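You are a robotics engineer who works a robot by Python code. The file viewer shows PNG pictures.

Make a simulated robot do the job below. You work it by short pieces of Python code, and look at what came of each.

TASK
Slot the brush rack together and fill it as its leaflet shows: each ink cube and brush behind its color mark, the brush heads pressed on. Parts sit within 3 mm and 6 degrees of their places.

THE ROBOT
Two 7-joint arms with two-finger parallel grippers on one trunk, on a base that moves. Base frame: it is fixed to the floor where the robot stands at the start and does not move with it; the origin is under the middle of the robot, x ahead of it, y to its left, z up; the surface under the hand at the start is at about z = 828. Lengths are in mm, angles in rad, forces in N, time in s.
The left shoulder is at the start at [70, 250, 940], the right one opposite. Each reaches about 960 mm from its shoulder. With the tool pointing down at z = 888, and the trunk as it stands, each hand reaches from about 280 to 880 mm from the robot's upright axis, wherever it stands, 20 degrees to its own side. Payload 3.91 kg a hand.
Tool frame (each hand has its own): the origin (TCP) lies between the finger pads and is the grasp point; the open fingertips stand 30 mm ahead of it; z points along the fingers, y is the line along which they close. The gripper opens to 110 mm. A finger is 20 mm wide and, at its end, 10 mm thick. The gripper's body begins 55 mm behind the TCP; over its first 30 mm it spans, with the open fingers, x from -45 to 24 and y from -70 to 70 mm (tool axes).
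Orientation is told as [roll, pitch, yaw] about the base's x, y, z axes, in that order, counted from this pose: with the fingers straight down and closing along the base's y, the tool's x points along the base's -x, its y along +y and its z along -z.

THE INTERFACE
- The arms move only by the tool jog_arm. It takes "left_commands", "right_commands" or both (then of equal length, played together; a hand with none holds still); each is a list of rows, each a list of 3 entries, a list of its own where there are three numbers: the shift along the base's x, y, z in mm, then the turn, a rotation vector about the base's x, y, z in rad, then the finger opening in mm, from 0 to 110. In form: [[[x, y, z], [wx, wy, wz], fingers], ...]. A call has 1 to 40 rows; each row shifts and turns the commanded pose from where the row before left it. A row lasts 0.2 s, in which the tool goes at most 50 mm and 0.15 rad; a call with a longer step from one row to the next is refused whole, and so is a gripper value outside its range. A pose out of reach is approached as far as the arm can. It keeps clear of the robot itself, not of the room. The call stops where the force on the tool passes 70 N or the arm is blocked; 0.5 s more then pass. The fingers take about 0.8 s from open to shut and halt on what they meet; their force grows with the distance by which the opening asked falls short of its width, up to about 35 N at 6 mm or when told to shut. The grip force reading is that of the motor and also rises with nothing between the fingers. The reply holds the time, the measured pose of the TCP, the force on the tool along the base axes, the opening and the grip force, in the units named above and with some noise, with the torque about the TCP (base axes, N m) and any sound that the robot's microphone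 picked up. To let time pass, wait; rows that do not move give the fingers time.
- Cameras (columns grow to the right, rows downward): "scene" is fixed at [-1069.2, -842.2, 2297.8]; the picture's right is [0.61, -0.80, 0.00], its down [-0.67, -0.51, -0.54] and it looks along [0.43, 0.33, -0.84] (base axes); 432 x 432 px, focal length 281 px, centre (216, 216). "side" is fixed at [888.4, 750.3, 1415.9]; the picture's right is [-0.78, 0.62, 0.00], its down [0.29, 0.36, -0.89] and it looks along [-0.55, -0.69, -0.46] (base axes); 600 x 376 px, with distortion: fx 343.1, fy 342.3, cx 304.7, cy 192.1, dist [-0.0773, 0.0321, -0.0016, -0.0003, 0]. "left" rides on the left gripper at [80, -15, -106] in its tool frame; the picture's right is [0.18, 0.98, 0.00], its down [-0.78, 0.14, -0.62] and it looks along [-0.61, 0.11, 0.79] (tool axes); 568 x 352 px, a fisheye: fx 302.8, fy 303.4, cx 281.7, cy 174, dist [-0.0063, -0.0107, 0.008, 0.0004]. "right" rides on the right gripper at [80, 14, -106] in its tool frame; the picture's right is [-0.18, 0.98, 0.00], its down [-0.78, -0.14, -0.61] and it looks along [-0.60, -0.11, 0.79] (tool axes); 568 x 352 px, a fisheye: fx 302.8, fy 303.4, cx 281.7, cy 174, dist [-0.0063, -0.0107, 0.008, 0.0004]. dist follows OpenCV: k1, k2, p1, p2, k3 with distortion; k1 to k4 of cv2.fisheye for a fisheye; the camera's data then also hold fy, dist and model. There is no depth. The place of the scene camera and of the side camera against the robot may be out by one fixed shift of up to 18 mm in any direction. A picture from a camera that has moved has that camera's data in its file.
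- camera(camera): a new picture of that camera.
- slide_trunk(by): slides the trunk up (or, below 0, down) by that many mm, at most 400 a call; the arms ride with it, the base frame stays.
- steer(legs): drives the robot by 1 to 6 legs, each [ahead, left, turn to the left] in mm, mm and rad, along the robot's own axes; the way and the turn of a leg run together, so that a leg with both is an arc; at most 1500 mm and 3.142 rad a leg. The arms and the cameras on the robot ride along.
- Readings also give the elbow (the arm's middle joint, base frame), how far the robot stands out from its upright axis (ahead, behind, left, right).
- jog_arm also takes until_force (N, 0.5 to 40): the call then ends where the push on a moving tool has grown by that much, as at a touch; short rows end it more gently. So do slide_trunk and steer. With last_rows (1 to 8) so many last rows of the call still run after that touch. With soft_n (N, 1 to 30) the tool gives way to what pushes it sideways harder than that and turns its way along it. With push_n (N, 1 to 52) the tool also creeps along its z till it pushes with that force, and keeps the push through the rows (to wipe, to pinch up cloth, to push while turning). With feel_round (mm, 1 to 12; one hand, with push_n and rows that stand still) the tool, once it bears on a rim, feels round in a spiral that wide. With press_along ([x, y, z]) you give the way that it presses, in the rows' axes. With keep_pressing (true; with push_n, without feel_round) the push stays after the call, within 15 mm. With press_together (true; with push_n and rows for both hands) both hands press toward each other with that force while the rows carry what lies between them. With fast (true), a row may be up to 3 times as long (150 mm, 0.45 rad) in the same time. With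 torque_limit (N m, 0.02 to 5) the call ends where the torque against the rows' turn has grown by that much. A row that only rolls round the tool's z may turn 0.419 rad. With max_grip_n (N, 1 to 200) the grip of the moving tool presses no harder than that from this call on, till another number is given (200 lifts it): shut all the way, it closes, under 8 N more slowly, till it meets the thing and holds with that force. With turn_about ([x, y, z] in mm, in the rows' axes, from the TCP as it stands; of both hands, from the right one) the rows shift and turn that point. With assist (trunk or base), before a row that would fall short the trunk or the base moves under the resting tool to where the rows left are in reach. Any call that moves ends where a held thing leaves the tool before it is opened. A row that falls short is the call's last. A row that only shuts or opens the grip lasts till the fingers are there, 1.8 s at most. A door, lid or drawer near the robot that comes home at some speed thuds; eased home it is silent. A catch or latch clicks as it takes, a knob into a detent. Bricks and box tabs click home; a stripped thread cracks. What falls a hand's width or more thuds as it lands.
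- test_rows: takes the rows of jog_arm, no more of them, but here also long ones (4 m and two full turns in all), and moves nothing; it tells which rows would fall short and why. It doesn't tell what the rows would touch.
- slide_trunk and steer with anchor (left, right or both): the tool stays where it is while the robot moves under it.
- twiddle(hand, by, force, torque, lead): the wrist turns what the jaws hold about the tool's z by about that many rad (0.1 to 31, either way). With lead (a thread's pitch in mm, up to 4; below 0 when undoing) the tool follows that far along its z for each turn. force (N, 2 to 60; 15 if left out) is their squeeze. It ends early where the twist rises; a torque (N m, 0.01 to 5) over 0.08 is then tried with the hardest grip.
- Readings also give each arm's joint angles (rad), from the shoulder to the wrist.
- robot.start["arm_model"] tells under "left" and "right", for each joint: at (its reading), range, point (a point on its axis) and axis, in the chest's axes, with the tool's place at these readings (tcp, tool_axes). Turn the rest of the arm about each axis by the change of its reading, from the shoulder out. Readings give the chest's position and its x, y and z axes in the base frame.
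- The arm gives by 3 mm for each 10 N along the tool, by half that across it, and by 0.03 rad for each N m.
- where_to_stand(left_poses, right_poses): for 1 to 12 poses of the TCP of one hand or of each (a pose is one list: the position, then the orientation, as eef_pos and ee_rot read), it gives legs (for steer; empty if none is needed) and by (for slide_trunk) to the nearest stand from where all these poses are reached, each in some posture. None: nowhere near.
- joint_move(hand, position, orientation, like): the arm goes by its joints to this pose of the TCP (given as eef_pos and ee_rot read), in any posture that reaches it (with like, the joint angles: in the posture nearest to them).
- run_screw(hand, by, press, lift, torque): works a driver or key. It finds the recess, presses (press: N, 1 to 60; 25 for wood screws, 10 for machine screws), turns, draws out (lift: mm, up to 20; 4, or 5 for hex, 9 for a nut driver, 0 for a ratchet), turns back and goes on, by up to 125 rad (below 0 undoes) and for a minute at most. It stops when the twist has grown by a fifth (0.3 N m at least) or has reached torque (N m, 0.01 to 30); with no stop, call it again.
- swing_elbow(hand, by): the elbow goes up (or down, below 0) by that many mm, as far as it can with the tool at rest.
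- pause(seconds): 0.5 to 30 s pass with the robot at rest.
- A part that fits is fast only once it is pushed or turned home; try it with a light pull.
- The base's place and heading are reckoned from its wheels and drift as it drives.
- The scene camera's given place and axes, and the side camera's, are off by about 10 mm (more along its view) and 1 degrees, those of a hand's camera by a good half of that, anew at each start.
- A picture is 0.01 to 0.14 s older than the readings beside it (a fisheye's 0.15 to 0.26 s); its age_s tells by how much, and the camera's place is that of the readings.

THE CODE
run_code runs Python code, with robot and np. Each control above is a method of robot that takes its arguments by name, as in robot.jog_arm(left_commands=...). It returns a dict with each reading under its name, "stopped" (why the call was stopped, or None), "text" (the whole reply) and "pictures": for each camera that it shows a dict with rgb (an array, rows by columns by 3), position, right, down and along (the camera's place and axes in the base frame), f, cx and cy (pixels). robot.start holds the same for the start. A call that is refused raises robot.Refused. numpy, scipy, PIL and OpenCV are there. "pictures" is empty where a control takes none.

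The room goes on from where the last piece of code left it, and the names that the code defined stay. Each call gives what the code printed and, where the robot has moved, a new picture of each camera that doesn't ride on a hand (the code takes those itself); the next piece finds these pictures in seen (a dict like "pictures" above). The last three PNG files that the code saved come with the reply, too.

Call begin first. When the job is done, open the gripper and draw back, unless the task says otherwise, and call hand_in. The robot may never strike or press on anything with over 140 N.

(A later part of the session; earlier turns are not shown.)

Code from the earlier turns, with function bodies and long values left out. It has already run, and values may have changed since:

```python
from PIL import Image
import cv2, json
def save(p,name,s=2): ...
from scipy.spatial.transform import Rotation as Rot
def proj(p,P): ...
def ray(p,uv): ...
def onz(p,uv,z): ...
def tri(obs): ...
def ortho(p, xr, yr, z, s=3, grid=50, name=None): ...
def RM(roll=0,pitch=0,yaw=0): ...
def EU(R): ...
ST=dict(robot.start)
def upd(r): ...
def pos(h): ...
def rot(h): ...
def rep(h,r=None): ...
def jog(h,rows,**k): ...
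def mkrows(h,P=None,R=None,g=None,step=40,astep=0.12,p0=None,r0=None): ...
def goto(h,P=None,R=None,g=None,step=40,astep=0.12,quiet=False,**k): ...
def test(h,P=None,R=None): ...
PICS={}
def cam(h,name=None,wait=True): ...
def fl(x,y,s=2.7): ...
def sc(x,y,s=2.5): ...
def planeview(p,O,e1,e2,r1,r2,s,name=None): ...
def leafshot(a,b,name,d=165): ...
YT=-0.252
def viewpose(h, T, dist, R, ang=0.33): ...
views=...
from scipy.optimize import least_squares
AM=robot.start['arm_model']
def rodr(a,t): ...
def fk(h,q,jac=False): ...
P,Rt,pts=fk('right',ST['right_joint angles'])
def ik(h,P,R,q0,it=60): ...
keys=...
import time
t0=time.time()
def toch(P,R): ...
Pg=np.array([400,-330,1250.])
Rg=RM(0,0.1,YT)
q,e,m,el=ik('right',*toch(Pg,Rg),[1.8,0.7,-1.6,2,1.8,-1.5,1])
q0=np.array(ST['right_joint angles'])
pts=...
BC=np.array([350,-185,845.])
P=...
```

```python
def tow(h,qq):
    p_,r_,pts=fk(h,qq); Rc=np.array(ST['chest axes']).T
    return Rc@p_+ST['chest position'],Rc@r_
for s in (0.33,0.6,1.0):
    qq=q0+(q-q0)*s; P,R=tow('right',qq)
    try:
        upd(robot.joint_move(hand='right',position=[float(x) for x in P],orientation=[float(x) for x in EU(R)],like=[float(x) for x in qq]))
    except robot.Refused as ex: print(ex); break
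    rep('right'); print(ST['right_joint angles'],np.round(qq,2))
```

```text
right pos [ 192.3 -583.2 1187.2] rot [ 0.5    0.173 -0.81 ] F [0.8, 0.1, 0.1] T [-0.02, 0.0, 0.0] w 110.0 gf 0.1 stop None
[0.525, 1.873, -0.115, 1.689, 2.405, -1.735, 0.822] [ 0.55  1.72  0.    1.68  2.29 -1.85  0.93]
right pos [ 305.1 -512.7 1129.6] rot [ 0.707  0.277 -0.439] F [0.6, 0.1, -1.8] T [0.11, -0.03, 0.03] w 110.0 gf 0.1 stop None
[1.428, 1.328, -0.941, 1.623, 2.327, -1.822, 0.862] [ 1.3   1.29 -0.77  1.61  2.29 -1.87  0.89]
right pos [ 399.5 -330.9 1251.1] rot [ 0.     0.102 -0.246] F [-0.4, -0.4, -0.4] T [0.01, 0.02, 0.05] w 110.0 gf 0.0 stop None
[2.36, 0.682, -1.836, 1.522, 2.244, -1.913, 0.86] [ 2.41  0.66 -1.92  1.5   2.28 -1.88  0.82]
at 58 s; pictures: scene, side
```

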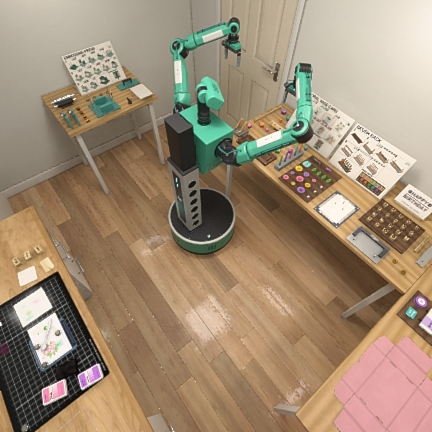

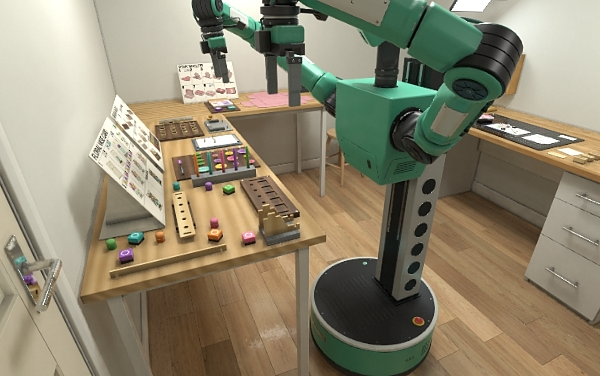

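```python
goto('left',[450,350,1250],RM(0,0,YT))
goto('right',[380,-200,1100],RM(0,0.2,YT))
views=[(YT,0.3,285),(YT+0.7,0.2,280),(YT+1.5,0.1,285),(YT+1.5,0.45,300),(YT+0.7,-0.15,290),(YT,-0.2,290),(YT-0.7,0.1,285),(YT-1.5,0.15,285),(YT-0.6,0.5,300),(YT,0.55,300),(YT,0.0,380),(YT,0.0,280)]
for i,(yaw,pit,d) in enumerate(views):
    R=RM(0,pit,yaw); P=viewpose('right',BC,d,R)
    t=test('right',P,R)
    if 'every row' not in t: print(i,t[:200]); continue
    goto('right',P,R); cam('right','c%d'%i)
def sheet(ims,name,cols=3,s=1.0):
    ims=[cv2.resize(np.ascontiguousarray(i),None,fx=s,fy=s,interpolation=cv2.INTER_CUBIC) for i in ims]
    h=max(i.shape[0] for i in ims); w=max(i.shape[1] for i in ims); rows=-(-len(ims)//cols)
    o=np.zeros((rows*h,cols*w,3),np.uint8)
    for k,i in enumerate(ims): o[k//cols*h:k//cols*h+i.shape[0],k%cols*w:k%cols*w+i.shape[1]]=i
    Image.fromarray(o).save(name)
cn=[k for k in PICS if k[0]=='c']
sheet([PICS[k]['rgb'][::-1,::-1] for k in cn],'a.png')
```

```text
left pos [ 449.5  350.8 1249.8] rot [-0.004  0.    -0.253] F [-0.2, 0.0, -0.4] T [-0.01, 0.05, 0.03] w 110.3 gf 0.1 stop None
right pos [ 383.9 -201.5 1100.9] rot [-0.003  0.199 -0.256] F [0.6, -0.3, 0.1] T [0.03, 0.01, -0.01] w 110.0 gf 0.1 stop None
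right pos [ 382.9 -191.4 1003. ] rot [ 0.005  0.3   -0.252] F [-1.0, -0.5, 0.7] T [0.01, 0.04, 0.02] w 110.0 gf 0.0 stop None
right pos [ 367.8 -173.8 1003.2] rot [-0.001  0.197  0.448] F [-0.3, -0.1, 0.3] T [-0.01, -0.02, 0.02] w 110.0 gf 0.1 stop None
right pos [ 348.6 -182.6 1009.2] rot [1.000e-03 1.050e-01 1.251e+00] F [-0.7, -0.1, -0.3] T [0.0, -0.01, -0.02] w 110.0 gf 0.0 stop None
right pos [ 366.8 -123.7 1012.9] rot [0.    0.448 1.245] F [0.6, 0.1, -0.5] T [0.0, -0.01, 0.01] w 110.0 gf 0.1 stop None
right pos [ 315.3 -201.1 1009.3] rot [ 0.002 -0.153  0.451] F [0.0, -0.2, -1.2] T [-0.02, -0.01, -0.02] w 110.0 gf 0.1 stop None
right pos [ 305.4 -171.  1006.4] rot [ 0.001 -0.2   -0.256] F [0.9, -0.1, 0.0] T [-0.02, 0.03, 0.05] w 110.0 gf 0.1 stop None
right pos [ 353.8 -186.9 1007.8] rot [-0.003  0.101 -0.959] F [-0.2, 0.4, -0.1] T [0.01, 0.0, -0.01] w 110.0 gf 0.1 stop None
right pos [ 350.2 -197.7 1008.5] rot [ 0.002  0.156 -1.756] F [-0.4, 0.4, -0.1] T [-0.05, 0.01, 0.02] w 110.0 gf 0.1 stop None
right pos [ 399.6 -236.3 1007.8] rot [-0.003  0.497 -0.852] F [0.6, -0.4, 0.2] T [-0.02, -0.01, -0.01] w 110.0 gf 0.1 stop None
right pos [ 425.7 -199.9 1003.7] rot [ 0.004  0.549 -0.252] F [-0.9, 0.4, 0.5] T [0.0, 0.02, -0.02] w 110.0 gf 0.1 stop None
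right pos [ 309.  -166.8 1097.7] rot [ 0.002 -0.002 -0.253] F [0.4, 0.5, 0.2] T [0.01, -0.02, 0.0] w 110.0 gf 0.1 stop None
right pos [ 339.7 -181.4 1002.9] rot [ 0.     0.    -0.253] F [0.4, 0.6, 1.0] T [0.01, 0.02, 0.02] w 110.0 gf 0.0 stop None
at 87 s; pictures: scene, side, a.png
```

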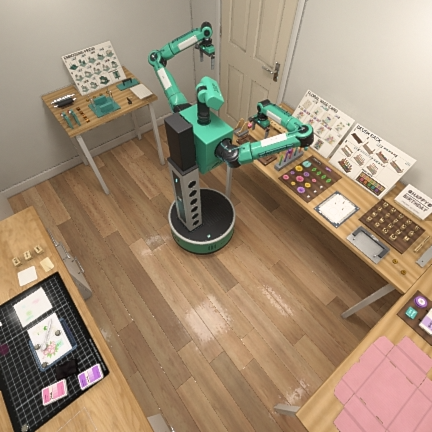

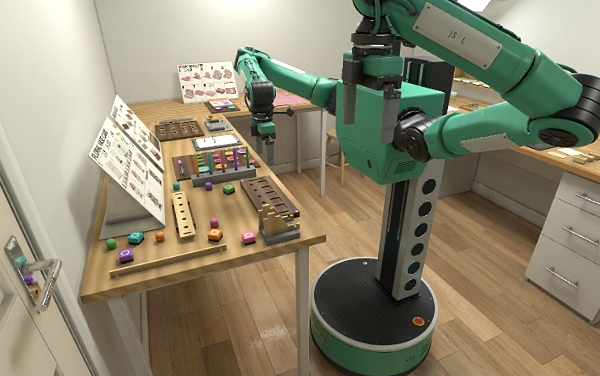

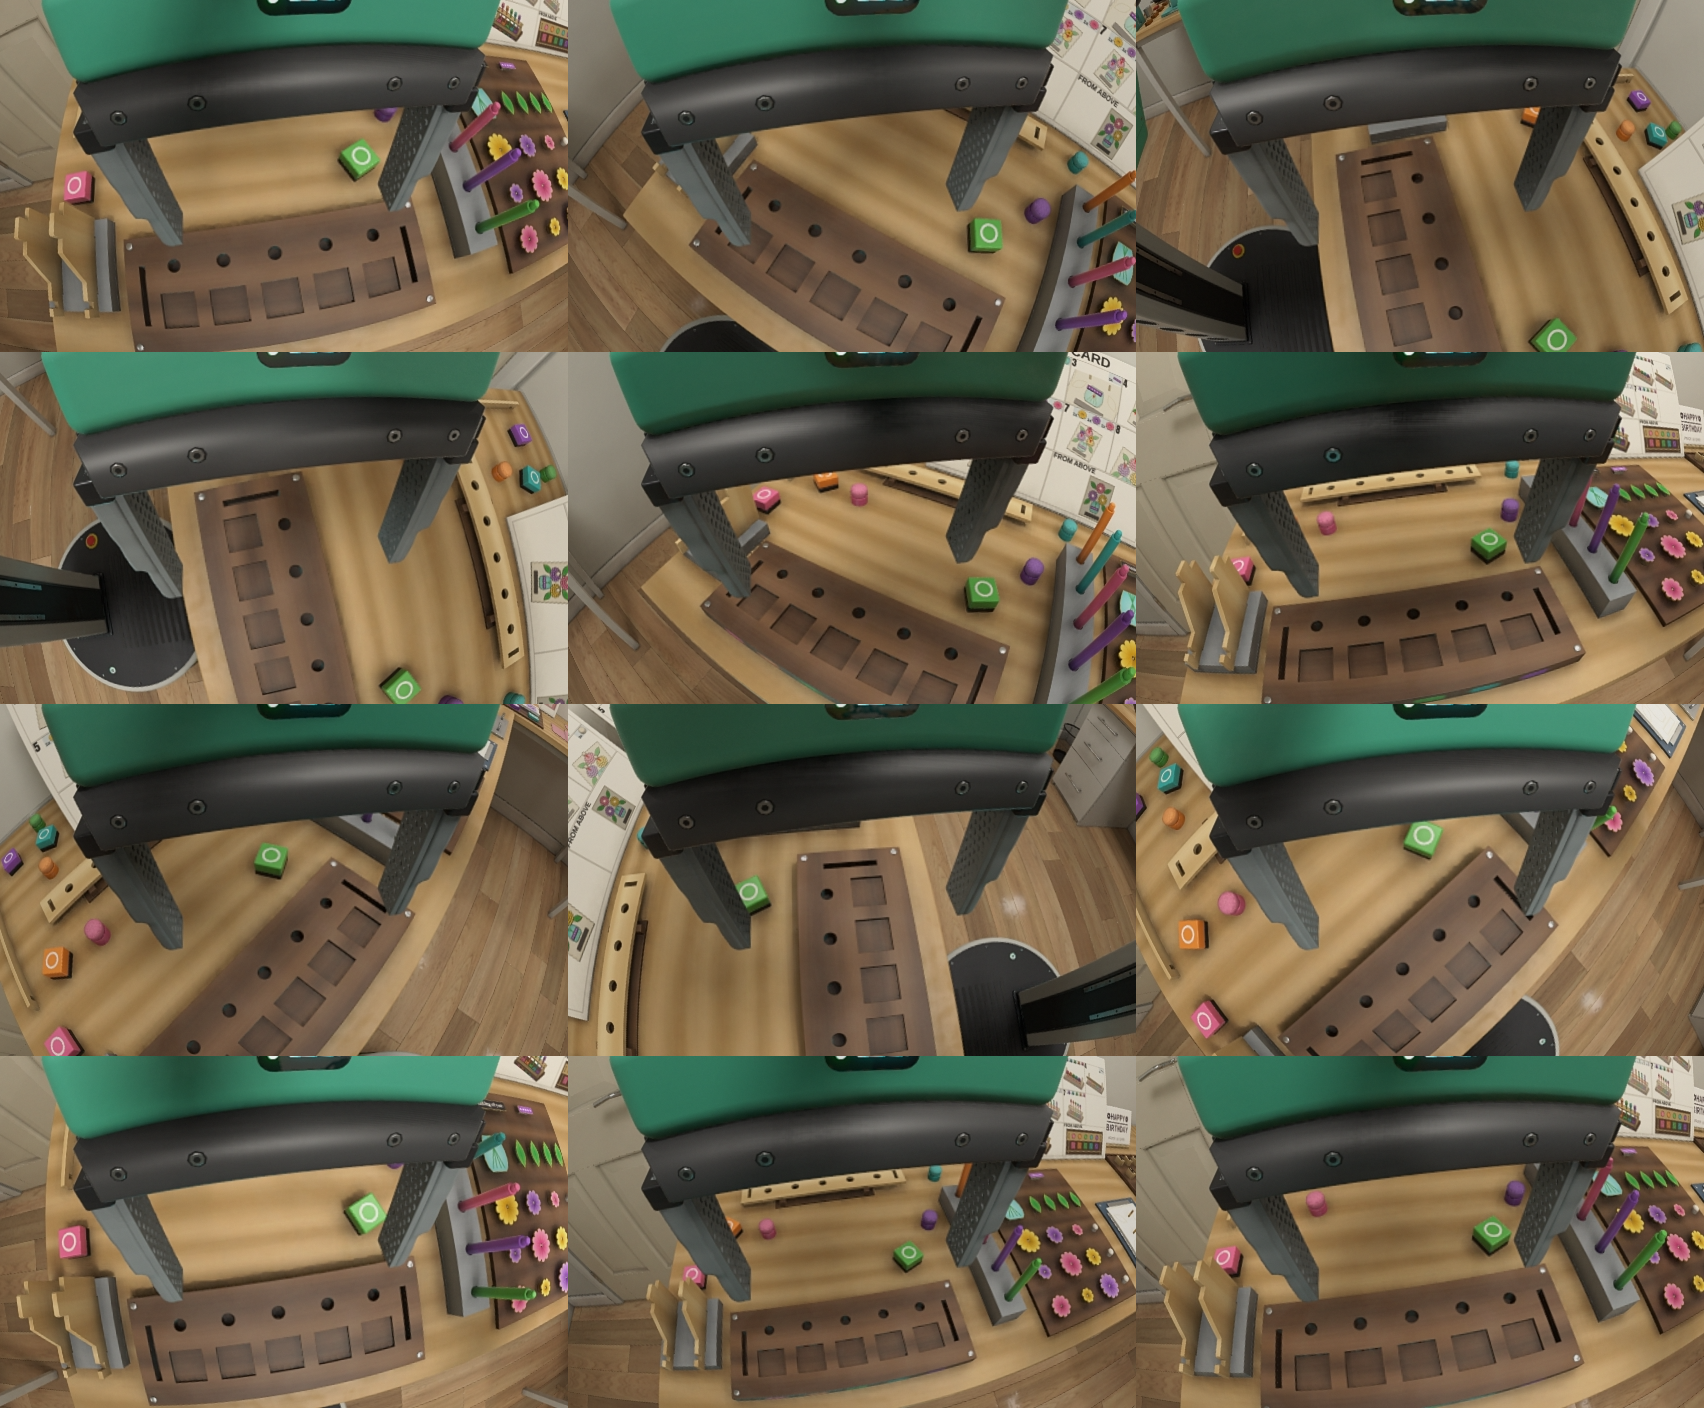

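```python
RK={'O':np.array([340,-190,0.]),'yaw':YT}
def axes():
    y=RK['yaw']; return np.array([np.sin(y),-np.cos(y),0]),np.array([np.cos(y),np.sin(y),0])
def W(u,v,z):
    U,V=axes(); return RK['O']+np.multiply.outer(u,U)+np.multiply.outer(v,V)+np.multiply.outer(z,np.array([0,0,1.]))
def T(P):
    U,V=axes(); d=np.asarray(P,float)-RK['O']; return np.stack([d@U,d@V,d[...,2]],-1)
EZ=np.array([0,0,1.])
def gridon(im,r1,r2,s,g):
    im=im.copy()
    for a in np.arange(np.ceil(r1[0]/g)*g,r1[1],g):
        c=int(round((a-r1[0])*s)); cv2.putText(im,'%d'%a,(c-12,12),0,0.42,(255,0,0),1)
        for b in np.arange(np.ceil(r2[0]/g)*g,r2[1],g):
            r=int(round((r2[1]-b)*s)); cv2.drawMarker(im,(c,r),(0,255,255),0,5,1)
    for b in np.arange(np.ceil(r2[0]/g)*g,r2[1],g):
        r=int(round((r2[1]-b)*s)); cv2.putText(im,'%d'%b,(2,r+4),0,0.42,(255,0,0),1)
    return im
def top(p,ur,vr,z,s=4,g=20,name=None):
    U,V=axes(); im=planeview(p,W(0,0,z),U,V,ur,vr,s)
    if g: im=gridon(im,ur,vr,s,g)
    if name: Image.fromarray(im).save(name)
    return im
sheet([top(PICS[k],(-180,180),(-80,80),845,2.2) for k in ('c0','c3','c5','c7','c9','c10')],'a.png',2)
```

```text
at 87 s; pictures: a.png
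```

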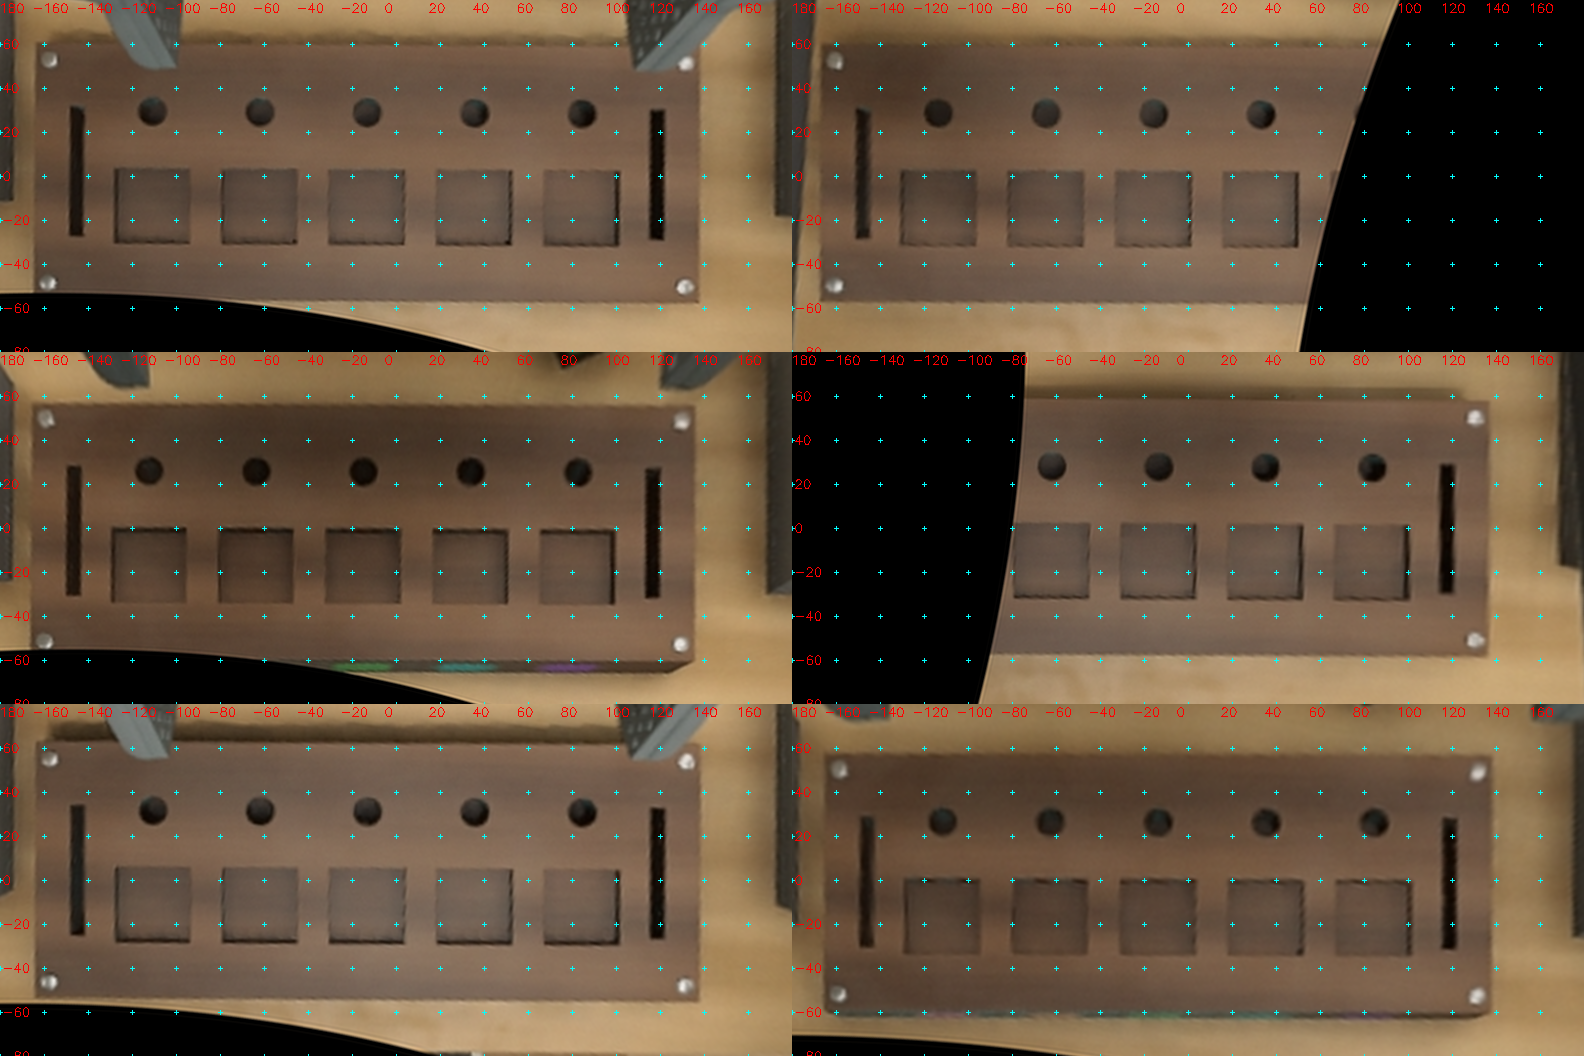

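```python
from scipy.ndimage import map_coordinates, gaussian_filter1d
poly=np.array([fl(*q) for q in [(110,0),(190,215),(198,360),(230,415),(245,415),(365,588),(395,592),(440,660),(492,660),(495,575),(400,372),(1090,288),(1020,497),(1055,570),(1085,565),(1130,485),(1160,472),(1240,302),(1275,300),(1312,170),(1352,0)]])
MASK=np.zeros((352,568),np.uint8); cv2.fillPoly(MASK,[np.round(poly).astype(np.int32)],1); MASK=cv2.dilate(MASK,np.ones((7,7),np.uint8))
MASK[:2]=1;MASK[-2:]=1;MASK[:,:2]=1;MASK[:,-2:]=1
def vis(p,P):
    uv=proj(p,P).reshape(-1,2); u=np.round(uv[:,0]).astype(int); v=np.round(uv[:,1]).astype(int)
    ok=(u>=0)&(u<568)&(v>=0)&(v<352); r=np.zeros(len(u),bool); r[ok]=MASK[v[ok],u[ok]]==0
    return r.reshape(np.shape(P)[:-1])
def samp(p,P,ch=None):
    uv=proj(p,P); g=p['rgb'].astype(float)@(np.array([.4,.4,.2]) if ch is None else np.array(ch))
    return map_coordinates(g,[uv[...,1],uv[...,0]],order=3,mode='nearest')
def edgeoff(p,pts,nrm,rng,sign=1,ch=None):
    t=np.arange(-rng,rng+.01,0.1)
    S=samp(p,pts[:,None]+nrm[:,None]*t[None,:,None],ch)
    G=gaussian_filter1d(S,4,axis=1,order=1,mode='nearest'); G=np.abs(G) if sign==0 else G*sign
    i=G.argmax(1); return t[i],G.max(1)*10
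def fitshape(p,c,pts,nrm,sign=1,rngs=(6,2.5,1.5),ch=None,usemask=True):
    c=np.array(c,float); b=0
    for rng in rngs:
        if usemask and not vis(p,c+pts+nrm*1.5).all(): return None
        o,g=edgeoff(p,c+pts+nrm*b,nrm,rng,sign,ch)
        Am=np.c_[nrm[:,0],nrm[:,1],np.ones(len(o))]
        r=least_squares(lambda x:Am@x-o,np.zeros(3),loss='soft_l1',f_scale=0.3)
        c[:2]+=r.x[:2]; b+=r.x[2]
    return c,b,np.median(np.abs(r.fun))
def circ(r,n=32):
    a=np.arange(n)*2*np.pi/n; N=np.c_[np.cos(a),np.sin(a),0*a]; return N*r,N
def rect(a,b,e1=None,e2=None,n=8,m=0.75):
    if e1 is None: e1,e2=axes()
    pts=[];N=[]
    for s in (1,-1):
        for t in np.linspace(-m,m,n):
            pts.append(s*a/2*e1+t*b/2*e2);N.append(s*e1)
            pts.append(s*b/2*e2+t*a/2*e1);N.append(s*e2)
    return np.array(pts),np.array(N)
RK['O']=W(-13.5,0,0)
def detect_base(p,z=845,sc=0.98,rngs=(6,2.5,1.5)):
    out={}
    for i in range(5):
        r=fitshape(p,W((i-2)*50*sc,28*sc,z),*circ(6.4),rngs=rngs)
        if r and r[2]<0.25 and abs(r[1])<0.8: out['h%d'%i]=(proj(p,r[0]),r[1],r[2])
    for i,s in enumerate((-1,1)):
        r=fitshape(p,W(s*135*sc,0,z),*rect(6.4,59.5,m=0.6),rngs=rngs)
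        if r and r[2]<0.3 and abs(r[1])<0.8: out['s%d'%i]=(proj(p,r[0]),r[1],r[2])
    return out
OBS={k:detect_base(PICS[k]) for k in cn}
for k in cn: print(k,{a:(round(float(b[1]),2),round(float(b[2]),2)) for a,b in OBS[k].items()})
CAL={'right':np.zeros(6),'left':np.zeros(6)}
def corr(p,x=None):
    if 'raw' not in p: p['raw']={k:np.array(p[k]) for k in('position','right','down','along')}
    x=CAL[p['hand']] if x is None else x
    R=p['R']; dR=R@Rot.from_rotvec(x[3:]).as_matrix()@R.T
    q=dict(p); q['position']=p['raw']['position']+R@x[:3]
    for k in('right','down','along'): q[k]=dR@p['raw'][k]
    return q
names=['h%d'%i for i in range(5)]+['s0','s1']
X0=np.array([W((i-2)*50,28,843) for i in range(5)]+[W(-135,0,843),W(135,0,843)])
def res(x):
    X=x[6:].reshape(-1,3); r=[]
    for k in cn:
        q=corr(PICS[k],x[:6])
        for a,b in OBS[k].items(): r.append(proj(q,X[names.index(a)])-b[0])
    return np.concatenate(r)
r=least_squares(res,np.r_[np.zeros(6),X0.ravel()],x_scale='jac',loss='soft_l1',f_scale=0.5)
print(r.x[:6],np.std(r.fun),len(r.fun)); print(np.round(T(r.x[6:].reshape(-1,3)),2))
i=0
for k in cn:
    n=len(OBS[k])*2; print(k,np.round(r.fun[i:i+n].reshape(-1,2).mean(0),2),np.round(r.fun[i:i+n].reshape(-1,2).std(0),2)); i+=n
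print(np.sqrt(np.diag(np.linalg.inv(r.jac.T@r.jac)))[:9]*np.std(r.fun))
```

```text
c0 {'h0': (0.1, 0.09), 'h1': (0.02, 0.09), 'h2': (0.13, 0.1), 'h3': (0.08, 0.1), 'h4': (0.0, 0.1), 's0': (-0.26, 0.2), 's1': (-0.13, 0.21)}
c1 {'h0': (-0.09, 0.1), 'h1': (0.01, 0.11), 'h2': (0.16, 0.1), 'h3': (0.11, 0.1), 'h4': (0.05, 0.05)}
c2 {'h0': (-0.06, 0.19), 'h1': (-0.06, 0.1), 'h2': (0.06, 0.11), 'h3': (0.07, 0.09), 's0': (-0.05, 0.19)}
c3 {'h0': (0.03, 0.1), 'h1': (0.14, 0.1), 'h2': (0.18, 0.11), 'h3': (0.11, 0.09), 's0': (-0.4, 0.25)}
c4 {'h0': (-0.11, 0.15), 'h1': (-0.02, 0.1), 'h2': (-0.03, 0.1), 'h3': (0.02, 0.11), 'h4': (0.06, 0.1)}
c5 {'h0': (-0.13, 0.12), 'h1': (-0.1, 0.11), 'h2': (-0.07, 0.11), 'h3': (-0.06, 0.1), 'h4': (-0.1, 0.11), 's0': (-0.05, 0.2), 's1': (-0.13, 0.2)}
c6 {'h1': (0.13, 0.1), 'h2': (0.11, 0.09), 'h3': (0.0, 0.1), 'h4': (0.06, 0.11)}
c7 {'h1': (0.06, 0.09), 'h2': (0.06, 0.1), 'h3': (-0.01, 0.1), 'h4': (-0.0, 0.1), 's1': (-0.3, 0.2)}
c8 {'h0': (-0.03, 0.08), 'h1': (0.07, 0.1), 'h2': (0.05, 0.1), 'h3': (-0.06, 0.11), 'h4': (-0.03, 0.1)}
c9 {'h0': (-0.02, 0.1), 'h1': (-0.01, 0.1), 'h2': (0.11, 0.09), 'h3': (0.07, 0.11), 'h4': (-0.01, 0.09), 's0': (-0.07, 0.09), 's1': (0.06, 0.1)}
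c10 {'h0': (-0.1, 0.1), 'h1': (-0.21, 0.1), 'h2': (0.02, 0.12), 'h3': (-0.07, 0.11), 'h4': (0.04, 0.18), 's0': (0.12, 0.2), 's1': (0.04, 0.11)}
c11 {'h0': (0.01, 0.08), 'h1': (0.06, 0.09), 'h2': (0.02, 0.09), 'h3': (-0.01, 0.11), 'h4': (-0.0, 0.09), 's0': (0.11, 0.09), 's1': (-0.05, 0.1)}
[ 6.82767226  1.46512494 -3.87515042  0.00892944 -0.0114141  -0.02288999] 0.4754064956478419 138
[[-103.22   27.32  837.21]
 [ -52.02   28.27  837.46]
 [  -0.97   29.31  837.69]
 [  50.03   30.22  838.18]
 [ 100.95   31.28  838.67]
 [-138.69   -2.28  837.3 ]
 [ 136.78    3.16  839.08]]
c0 [-0.02  0.53] [0.12 0.11]
c1 [ 0.84 -0.24] [0.22 0.22]
c2 [0.04 0.22] [0.23 0.36]
c3 [-0.66 -0.21] [0.15 0.16]
c4 [1.02 0.05] [0.17 0.12]
c5 [-1.05  0.25] [0.39 0.12]
c6 [-0.05 -0.28] [0.09 0.21]
c7 [ 0.18 -0.08] [0.04 0.22]
c8 [-0.17  0.18] [0.07 0.06]
c9 [ 0.12 -0.1 ] [0.13 0.2 ]
c10 [0.03 0.06] [0.46 0.1 ]
c11 [ 0.07 -0.56] [0.23 0.1 ]
[1.77732246e+00 1.08187140e+00 4.10890600e+00 3.85348376e-03
 2.64629604e-03 9.00335664e-03 1.10950617e+00 1.61848062e+00
 7.87686286e-01]
at 87 s; pictures: none, as the robot has not moved
```

```python
for k in cn[:4]:
    p=PICS[k]; print(np.round(p['R'].T@(p['raw']['position']-p['tcp']),2),np.round(p['R'].T@p['raw']['along'],4),np.round(p['R'].T@p['raw']['right'],4))
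CAL['right']=r.x[:6].copy()
def grip(h,g,**k):
    r=jog(h,[[[0,0,0],[0,0,0],g]],**k); return r
goto('right',W(-10,150,1000),RM(0,0.2,YT))
ims=[]
for g in (110,70,35,8,0):
    grip('right',g); p=cam('right','f%d'%g); p['w']=ST['right_gripper_width']; print(p['w'],ST['right_gripper_force'])
grip('right',110)
def TP(p,X): return p['tcp']+np.asarray(X,float)@p['R'].T
def crop(p,c,hw,hh,s,lines=[],flip=True):
    # zoomed crop about pixel c, drawn upside down (natural); lines: list of (pts3d,color)
    M=np.array([[-1/s,0,c[0]+hw],[0,-1/s,c[1]+hh]]) if flip else np.array([[1/s,0,c[0]-hw],[0,1/s,c[1]-hh]])
    im=cv2.warpAffine(p['rgb'],M,(int(2*hw*s),int(2*hh*s)),flags=cv2.INTER_CUBIC|cv2.WARP_INVERSE_MAP)
    for L,col in lines:
        L=np.asarray(L,float)
        if len(L)>1: L=np.concatenate([np.linspace(a,b,6) for a,b in zip(L[:-1],L[1:])])
        uv=proj(p,L); xy=(uv-M[:,2])/M[0,0]
        if len(L)==1: cv2.drawMarker(im,tuple(int(round(v)) for v in xy[0]),col,0,9,1)
        else: cv2.polylines(im,[np.round(xy*16).astype(np.int32)],False,col,1,cv2.LINE_AA,4)
    return im
def fingerlines(p,w):
    return [(TP(p,[[10,s*w/2,-20],[10,s*w/2,30],[-10,s*w/2,30],[-10,s*w/2,-20]]),(255,0,0)) for s in(1,-1)]+[(TP(p,[[10,s*w/2,30],[10,s*(w/2+10),30],[10,s*(w/2+10),10]]),(255,255,0)) for s in(1,-1)]
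for g in (110,35,0):
    p=corr(PICS['f%d'%g]); ims.append(crop(p,(281,150),155,45,5,fingerlines(p,p['w'])))
sheet(ims,'a.png',1)
```

```text
[  80.3    14.31 -105.78] [-0.6067 -0.1101  0.7873] [-1.794e-01  9.837e-01 -7.000e-04]
[  80.73   12.98 -106.09] [-0.6057 -0.1098  0.7881] [-0.1802  0.9837 -0.0015]
[  79.3    15.03 -105.3 ] [-0.6073 -0.1091  0.7869] [-0.1782  0.9839 -0.0011]
[  80.33   15.46 -106.13] [-0.6061 -0.1072  0.7882] [-0.1786  0.9839 -0.0034]
right pos [ 494.5 -203.1  999.6] rot [ 0.001  0.209 -0.251] F [-0.3, -0.6, 0.5] T [-0.02, 0.03, 0.0] w 110.0 gf 0.1 stop None
110.0 0.1
69.8 0.1
35.0 0.1
7.9 0.1
0.0 27.3
at 95 s; pictures: scene, side, a.png
```

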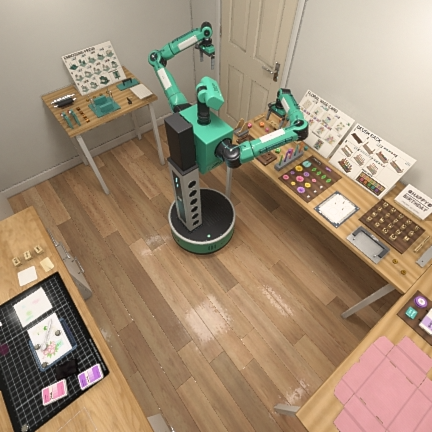

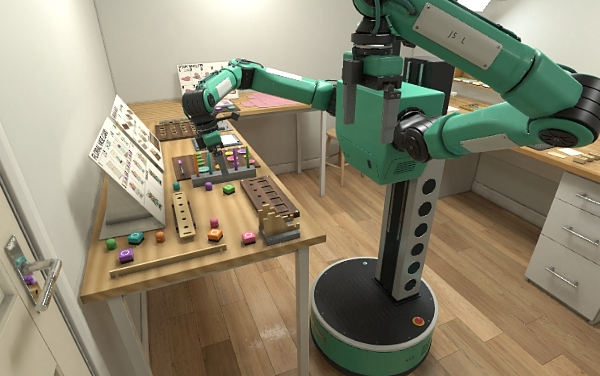

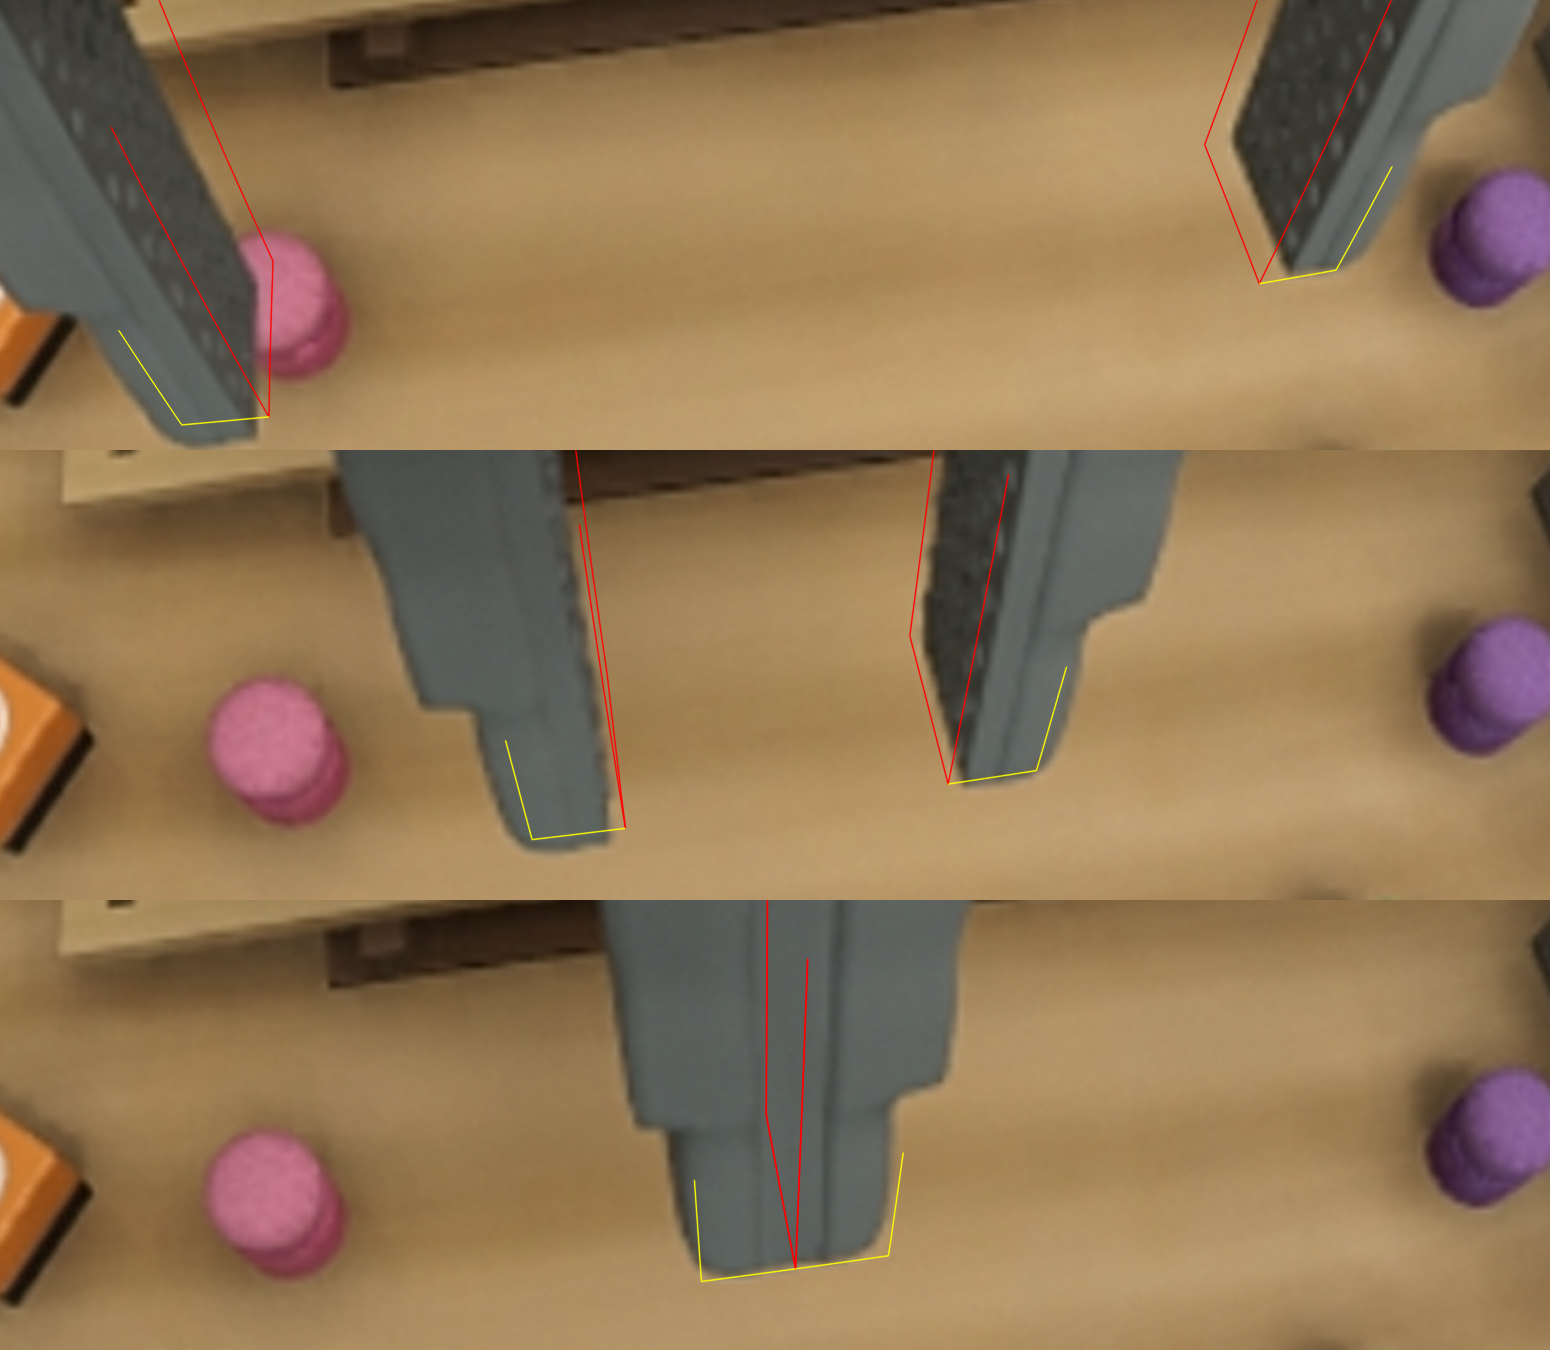

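```python
for k in cn+['f110','f70','f35','f8','f0']:
    p=PICS[k]; corr(p); print(k,np.round(p['R'].T@(p['raw']['position']-p['tcp']),2),np.round(p['R'].T@p['raw']['along'],4),np.round(p['R'].T@p['raw']['right'],4),p['tcp'],p['raw']['position'])
NOM={}
def setnom(h,keys):
    M=np.mean([PICS[k]['R'].T@np.c_[PICS[k]['raw']['right'],PICS[k]['raw']['down'],PICS[k]['raw']['along']] for k in keys],0)
    u,s,vt=np.linalg.svd(M); NOM[h]=(np.mean([PICS[k]['R'].T@(PICS[k]['raw']['position']-PICS[k]['tcp']) for k in keys],0),u@vt)
setnom('right',cn); print(NOM)
def corrT(p,x=None):
    h=p['hand']; x=CAL[h] if x is None else x; R=p['R']; q=dict(p)
    q['position']=p['tcp']+R@(NOM[h][0]+x[:3]); M=R@Rot.from_rotvec(x[3:6]).as_matrix()@NOM[h][1]
    q['right'],q['down'],q['along']=M.T
    return q
for f in (corr,corrT):
    def res(x):
        X=x[6:].reshape(-1,3); r=[]
        for k in cn:
            q=f(PICS[k],x[:6])
            for a,b in OBS[k].items(): r.append(proj(q,X[names.index(a)])-b[0])
        return np.concatenate(r)
    r=least_squares(res,np.r_[np.zeros(6),X0.ravel()],x_scale='jac')
    print(r.x[:6],np.std(r.fun),len(r.fun)); print(np.round(T(r.x[6:].reshape(-1,3)),2))
```

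```text
c0 [  80.3    14.31 -105.78] [-0.6067 -0.1101  0.7873] [-1.794e-01  9.837e-01 -7.000e-04] [ 382.9 -191.7 1003.2] [ 342.7 -166.7 1128.1]
c1 [  80.73   12.98 -106.09] [-0.6057 -0.1098  0.7881] [-0.1802  0.9837 -0.0015] [ 369.2 -172.9 1003.4] [ 310.6 -186.3 1123.1]
c2 [  79.3    15.03 -105.3 ] [-0.6073 -0.1091  0.7869] [-0.1782  0.9839 -0.0011] [ 348.7 -182.8 1009. ] [ 313.2 -242.2 1122.2]
c3 [  80.33   15.46 -106.13] [-0.6061 -0.1072  0.7882] [-0.1786  0.9839 -0.0034] [ 366.2 -122.  1012. ] [ 342.7 -142.6 1142.3]
c4 [  79.65   14.13 -106.16] [-0.6038 -0.1081  0.7897] [-1.771e-01  9.842e-01 -7.000e-04] [ 315.  -201.3 1009.3] [ 223.6 -230.1 1102.2]
c5 [  80.65   16.09 -106.29] [-0.605  -0.1073  0.7889] [-0.1765  0.9842 -0.0015] [ 305.4 -171.2 1006.5] [ 212.5 -131.  1094.9]
c6 [  80.43   14.13 -108.35] [-0.6055 -0.1084  0.7885] [-0.1764  0.9844 -0.    ] [ 353.6 -186.7 1008. ] [ 325.2 -121.6 1123.6]
c7 [  79.83   14.59 -105.02] [-0.6053 -0.1081  0.7886] [-0.1778  0.9841 -0.0015] [ 350.2 -197.7 1008.4] [ 375.8 -138.7 1124.5]
c8 [  79.75   14.31 -105.07] [-0.6071 -0.1094  0.7871] [-0.1791  0.9839 -0.0015] [ 399.  -235.5 1009.9] [ 397.  -211.1 1140.3]
c9 [  78.57   14.59 -106.41] [-0.6075 -0.1094  0.7867] [-1.778e-01  9.841e-01 -3.000e-04] [ 425.7 -200.1 1003.4] [ 418.2 -183.3 1135.2]
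c10 [  80.64   13.9  -105.86] [-0.6059 -0.1088  0.788 ] [-1.770e-01  9.842e-01 -2.000e-04] [ 309.6 -167.1 1097.8] [ 234.8 -133.4 1203.5]
c11 [  78.66   14.62 -107.16] [-0.6064 -0.1073  0.7879] [-0.1763  0.9843 -0.0016] [ 339.9 -181.4 1002.6] [ 267.2 -147.5 1109.6]
f110 [  80.42   12.86 -106.27] [-0.6061 -0.1124  0.7873] [-0.1804  0.9837  0.0016] [ 495.7 -202.9  999.7] [ 443.6 -176.6 1120.2]
f70 [  80.35   12.77 -106.31] [-0.6054 -0.1116  0.788 ] [-1.806e-01  9.836e-01  7.000e-04] [ 495.4 -203.4  999.9] [ 443.4 -177.  1120.4]
f35 [  80.85   13.53 -107.56] [-0.6055 -0.1098  0.7883] [-0.1798  0.9837 -0.001 ] [ 495.4 -202.5 1000.1] [ 443.4 -175.1 1121.9]
f8 [  80.38   14.18 -106.83] [-0.6057 -0.11    0.788 ] [-1.791e-01  9.838e-01 -5.000e-04] [ 495.6 -202.9  999.4] [ 444.3 -175.  1120.5]
f0 [  78.89   13.97 -106.41] [-0.6064 -0.1099  0.7876] [-1.794e-01  9.837e-01 -6.000e-04] [ 495.7 -203.3  999.8] [ 445.4 -176.1 1120.1]
{'right': (array([  79.90319136,   14.51167543, -106.13470659]), array([[-0.17786181, -0.77531065, -0.60601862],
       [ 0.98405477, -0.14087053, -0.10858963],
       [-0.00117946, -0.61566946,  0.78800363]]))}
[ 7.48357108  1.40479127 -5.57406829  0.00891748 -0.01162756 -0.02423349] 0.472781172375932 138
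[[-103.86   27.42  837.14]
 [ -52.38   28.39  837.46]
 [  -1.03   29.5   837.68]
 [  50.3    30.47  838.18]
 [ 101.48   31.57  838.8 ]
 [-139.38   -2.56  837.59]
 [ 137.47    3.33  839.23]]
[ 4.60118913e+00  4.22002117e+00 -8.95456903e+00  4.34469364e-03
 -2.74424859e-03  1.49709496e-02] 0.6368214611690558 138
[[-1.0314e+02  3.1500e+01  8.3964e+02]
 [-5.1780e+01  3.0650e+01  8.3957e+02]
 [-4.2000e-01  2.9830e+01  8.3931e+02]
 [ 5.1120e+01  2.8910e+01  8.3922e+02]
 [ 1.0240e+02  2.7760e+01  8.3984e+02]
 [-1.3939e+02  3.0800e+00  8.4016e+02]
 [ 1.3771e+02 -2.3800e+00  8.4085e+02]]
at 95 s; pictures: none, as the robot has not moved
```

```python
ps=[]
for i in range(8):
    p=cam('right',wait=(i%2==0)); ps.append(p); print(p['tcp'],np.round(EU(p['R']),3),p['position'],p['along'],p['right'],p['age_s'],ST['right_joint angles'])
g0=ps[0]['rgb'][:110,150:400].astype(np.float32).mean(2)
for p in ps: print(np.round(cv2.phaseCorrelate(g0,p['rgb'][:110,150:400].astype(np.float32).mean(2))[0],2),end=' ')
```

```text
[ 495.1 -203.2 1000.3] [ 0.003  0.204 -0.249] [ 443.2 -175.4 1120.7] [ 0.3932 -0.2105 -0.895 ] [ 0.4121  0.9106 -0.0331] 0.207 [1.873, 0.429, -1.794, 1.511, 2.025, -1.593, 1.033]
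[ 495.1 -203.2 1000.3] [ 0.003  0.204 -0.249] [ 443.2 -175.4 1120.7] [ 0.3932 -0.2105 -0.895 ] [ 0.4121  0.9106 -0.0331] 0.207 [1.873, 0.429, -1.794, 1.511, 2.025, -1.593, 1.033]
[ 495.1 -203.2 1000.3] [ 0.003  0.204 -0.249] [ 443.2 -175.4 1120.7] [ 0.3932 -0.2105 -0.895 ] [ 0.4121  0.9106 -0.0332] 0.186 [1.873, 0.429, -1.794, 1.511, 2.025, -1.593, 1.033]
[ 495.1 -203.2 1000.3] [ 0.003  0.204 -0.249] [ 443.2 -175.4 1120.7] [ 0.3932 -0.2105 -0.895 ] [ 0.4121  0.9106 -0.0332] 0.186 [1.873, 0.429, -1.794, 1.511, 2.025, -1.593, 1.033]
[ 495.1 -203.2 1000.3] [ 0.003  0.204 -0.249] [ 443.2 -175.4 1120.7] [ 0.3932 -0.2106 -0.895 ] [ 0.4121  0.9106 -0.0332] 0.198 [1.873, 0.429, -1.794, 1.511, 2.025, -1.593, 1.033]
[ 495.1 -203.2 1000.3] [ 0.003  0.204 -0.249] [ 443.2 -175.4 1120.7] [ 0.3932 -0.2106 -0.895 ] [ 0.4121  0.9106 -0.0332] 0.198 [1.873, 0.429, -1.794, 1.511, 2.025, -1.593, 1.033]
[ 495.1 -203.2 1000.3] [ 0.003  0.204 -0.249] [ 443.2 -175.4 1120.7] [ 0.3932 -0.2106 -0.895 ] [ 0.4121  0.9106 -0.0332] 0.21 [1.873, 0.429, -1.794, 1.511, 2.025, -1.593, 1.033]
[ 495.1 -203.2 1000.3] [ 0.003  0.204 -0.249] [ 443.2 -175.4 1120.7] [ 0.3932 -0.2106 -0.895 ] [ 0.4121  0.9106 -0.0332] 0.21 [1.873, 0.429, -1.794, 1.511, 2.025, -1.593, 1.033]
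[0. 0.] [0.02 0.  ] [0.05 0.05] [0.07 0.06] [0.05 0.01] [0.05 0.01] [0.05 0.02] [ 0.02 -0.01]
at 97 s; pictures: scene, side
```

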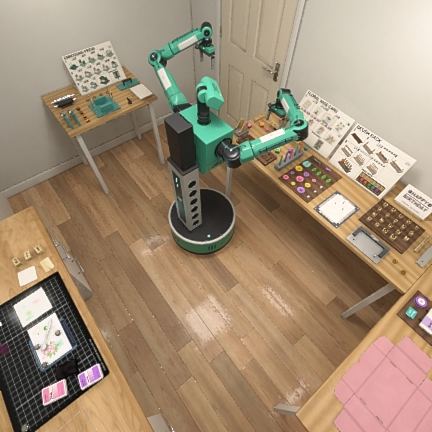

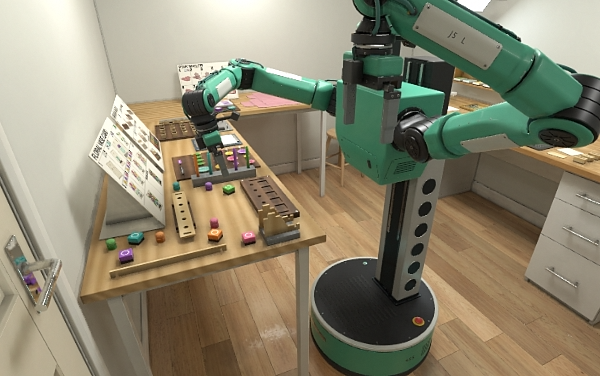

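```python
def ecc(a,b,box):
    A_=a['rgb'][box[2]:box[3],box[0]:box[1]].astype(np.float32).mean(2); B_=b['rgb'][box[2]:box[3],box[0]:box[1]].astype(np.float32).mean(2)
    M=np.eye(2,3,dtype=np.float32); cc,M=cv2.findTransformECC(A_,B_,M,cv2.MOTION_TRANSLATION,(3,100,1e-6)); return M[:,2]
save(PICS['f0'],'a.png',2)
a=PICS['f110']; X=onz(corr(a),(280,50),828)
for b in [PICS[k] for k in('f70','f35','f8','f0')]+[ps[0]]:
    print(np.round(ecc(a,b,(80,480,5,95)),2),np.round(proj(corr(b),X)-proj(corr(a),X),2),np.round(proj(corrT(b),X)-proj(corrT(a),X),2))
```

```text
[0.69 0.18] [0.81 0.26] [0.98 0.01]
[0.32 0.73] [-0.92  0.93] [0.49 0.3 ]
[0.66 0.47] [-1.27  0.69] [0.82 0.34]
[0.52 0.21] [-1.37 -1.46] [ 0.75 -0.22]
[-0.62  0.04] [-2.03  0.78] [0.32 0.09]
at 97 s; pictures: a.png
```

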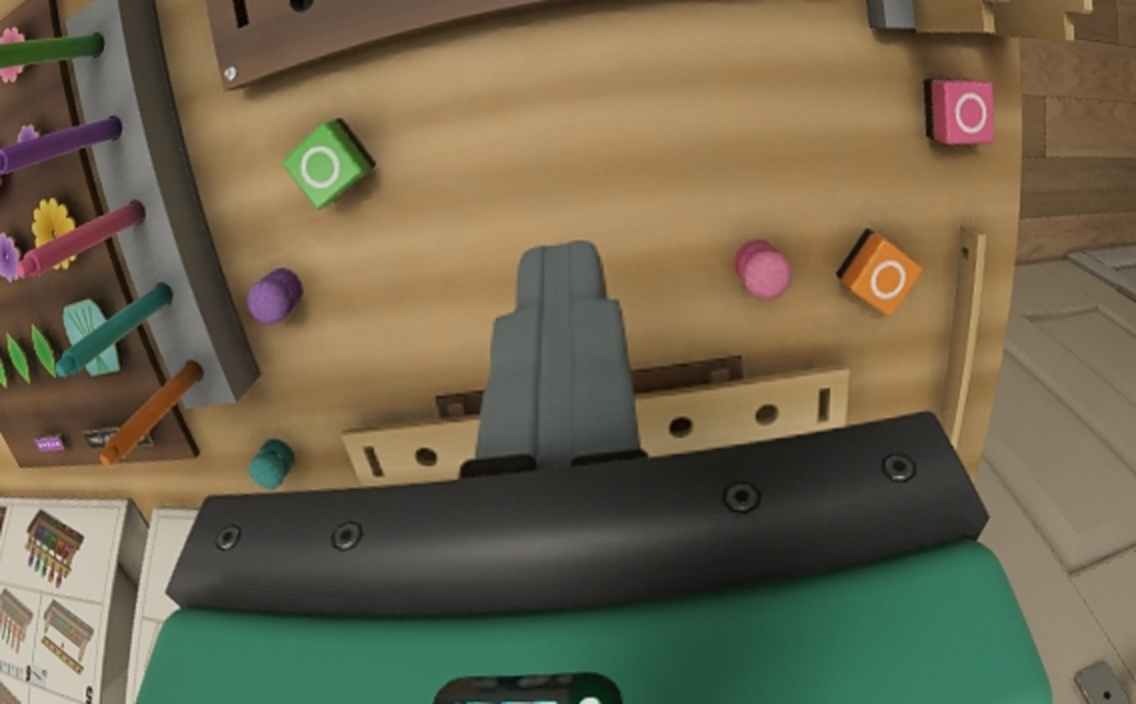

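```python
def fp(X,Y): return np.array([436-X/5,195-Y/5])
FING=[((10,55,30),fp(257,437)),((-10,55,30),fp(256,283)),((10,-55,30),fp(1293,272)),((-10,-55,30),fp(1233,135)),((10,17.5,30),fp(610,392)),((10,-17.5,30),fp(964,336)),((-10,-17.5,30),fp(923,185)),((10,0,30),fp(793,364))]
ptool=dict(PICS['f110']); ptool['tcp']=np.zeros(3); ptool['R']=np.eye(3)
def pert(p,d):
    q=dict(p); q['tcp']=p['tcp']+d[:3]; q['R']=Rot.from_rotvec(d[3:]).as_matrix()@p['R']; return q
def modelpts(m):
    # m: x,y,z,yaw,pitch,vhole,uslot
    U=np.array([np.sin(m[3]),-np.cos(m[3]),0]);V=np.array([np.cos(m[3]),np.sin(m[3]),0])
    return np.array([m[:3]+(i-2)*m[4]*U+m[5]*V for i in range(5)]+[m[:3]-m[6]*U,m[:3]+m[6]*U])
def res(x,fw=1):
    X=modelpts(x[6:13]); r=[]
    for j,k in enumerate(cn):
        d=x[15+6*j:21+6*j]; q=corrT(pert(PICS[k],d),x[:6])
        for a,b in OBS[k].items(): r.append((proj(q,X[names.index(a)])-b[0])/0.15)
        r.append(d/np.array([.5,.5,.5,.002,.002,.002]))
    q=corrT(ptool,x[:6])
    for P,uv in FING: r.append(fw*(proj(q,np.array(P)+[np.sign(P[0])*x[13],0,x[14]])-uv)/0.4)
    r.append(x[13:15]/[0.3,0.5]); r.append(x[:6]/[4,4,4,.008,.008,.008])
    return np.concatenate(r)
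x0=np.r_[np.zeros(6),RK['O'][:2],840,YT,50,28,135,0,0,np.zeros(6*len(cn))]
for fw in (0,1):
    r=least_squares(res,x0,x_scale='jac',args=(fw,))
    np.set_printoptions(suppress=True,linewidth=200)
    print(np.round(r.x[:15],4),2*r.cost,len(r.fun)); print(np.round(np.sqrt(np.diag(np.linalg.inv(r.jac.T@r.jac)))[:15],4))
print(np.round(r.x[15:].reshape(-1,6),4)); print(np.round(r.fun[-24:-8]*0.4,2))
```

```text
[   1.8267    0.7313   -1.2046   -0.0003   -0.0019    0.0006  344.5406 -176.7001  839.6152   -0.2575   50.0016   28.1165  135.1776    0.       -0.    ] 73.02240162143967 234
[0.7884 0.507  1.8124 0.0015 0.002  0.0042 0.2463 0.2501 0.767  0.0043 0.2981 0.1756 0.8024 0.3    0.5   ]
[   0.1284   -0.0453    2.1476   -0.0013   -0.0006   -0.0006  344.6826 -176.9504  839.5023   -0.2566   49.3964   27.7704  133.5579   -0.5288    0.0397] 113.43271687960545 234
[0.2928 0.2363 0.5695 0.0011 0.0015 0.0018 0.2261 0.2005 0.7172 0.0019 0.136  0.0916 0.3699 0.0886 0.4505]
[[-0.0166 -0.2483 -0.0364 -0.0011  0.0001 -0.0002]
 [-0.6643 -0.8886  0.4092 -0.0021  0.0016 -0.0005]
 [ 0.0564  0.7365 -0.0257  0.0017 -0.0001  0.0013]
 [-0.5835 -0.6982 -0.37   -0.0022  0.0018 -0.0033]
 [-0.4246  0.2255  0.1108  0.0014  0.0009 -0.0002]
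 [-0.2359  0.3316 -0.1478  0.0007  0.0012  0.0005]
 [-0.2476  0.2915  0.7515 -0.0006  0.0008  0.0001]
 [ 0.7883  0.6085  0.2174  0.0008 -0.0018  0.0009]
 [-0.2523  0.1428 -0.7725 -0.0006  0.0005 -0.0002]
 [ 0.8355 -0.0834 -0.2393 -0.0004 -0.0023  0.0012]
 [ 0.1166 -0.6393 -0.4995 -0.0021 -0.0003 -0.0009]
 [ 0.6279  0.2213  0.6023 -0.0005 -0.0019  0.0011]]
[ 0.32 -0.35 -0.01  0.34  0.02 -0.19 -0.25  0.06 -1.79  0.3   0.53  0.13  0.88 -0.06  0.16  0.05]
at 97 s; pictures: none, as the robot has not moved
```

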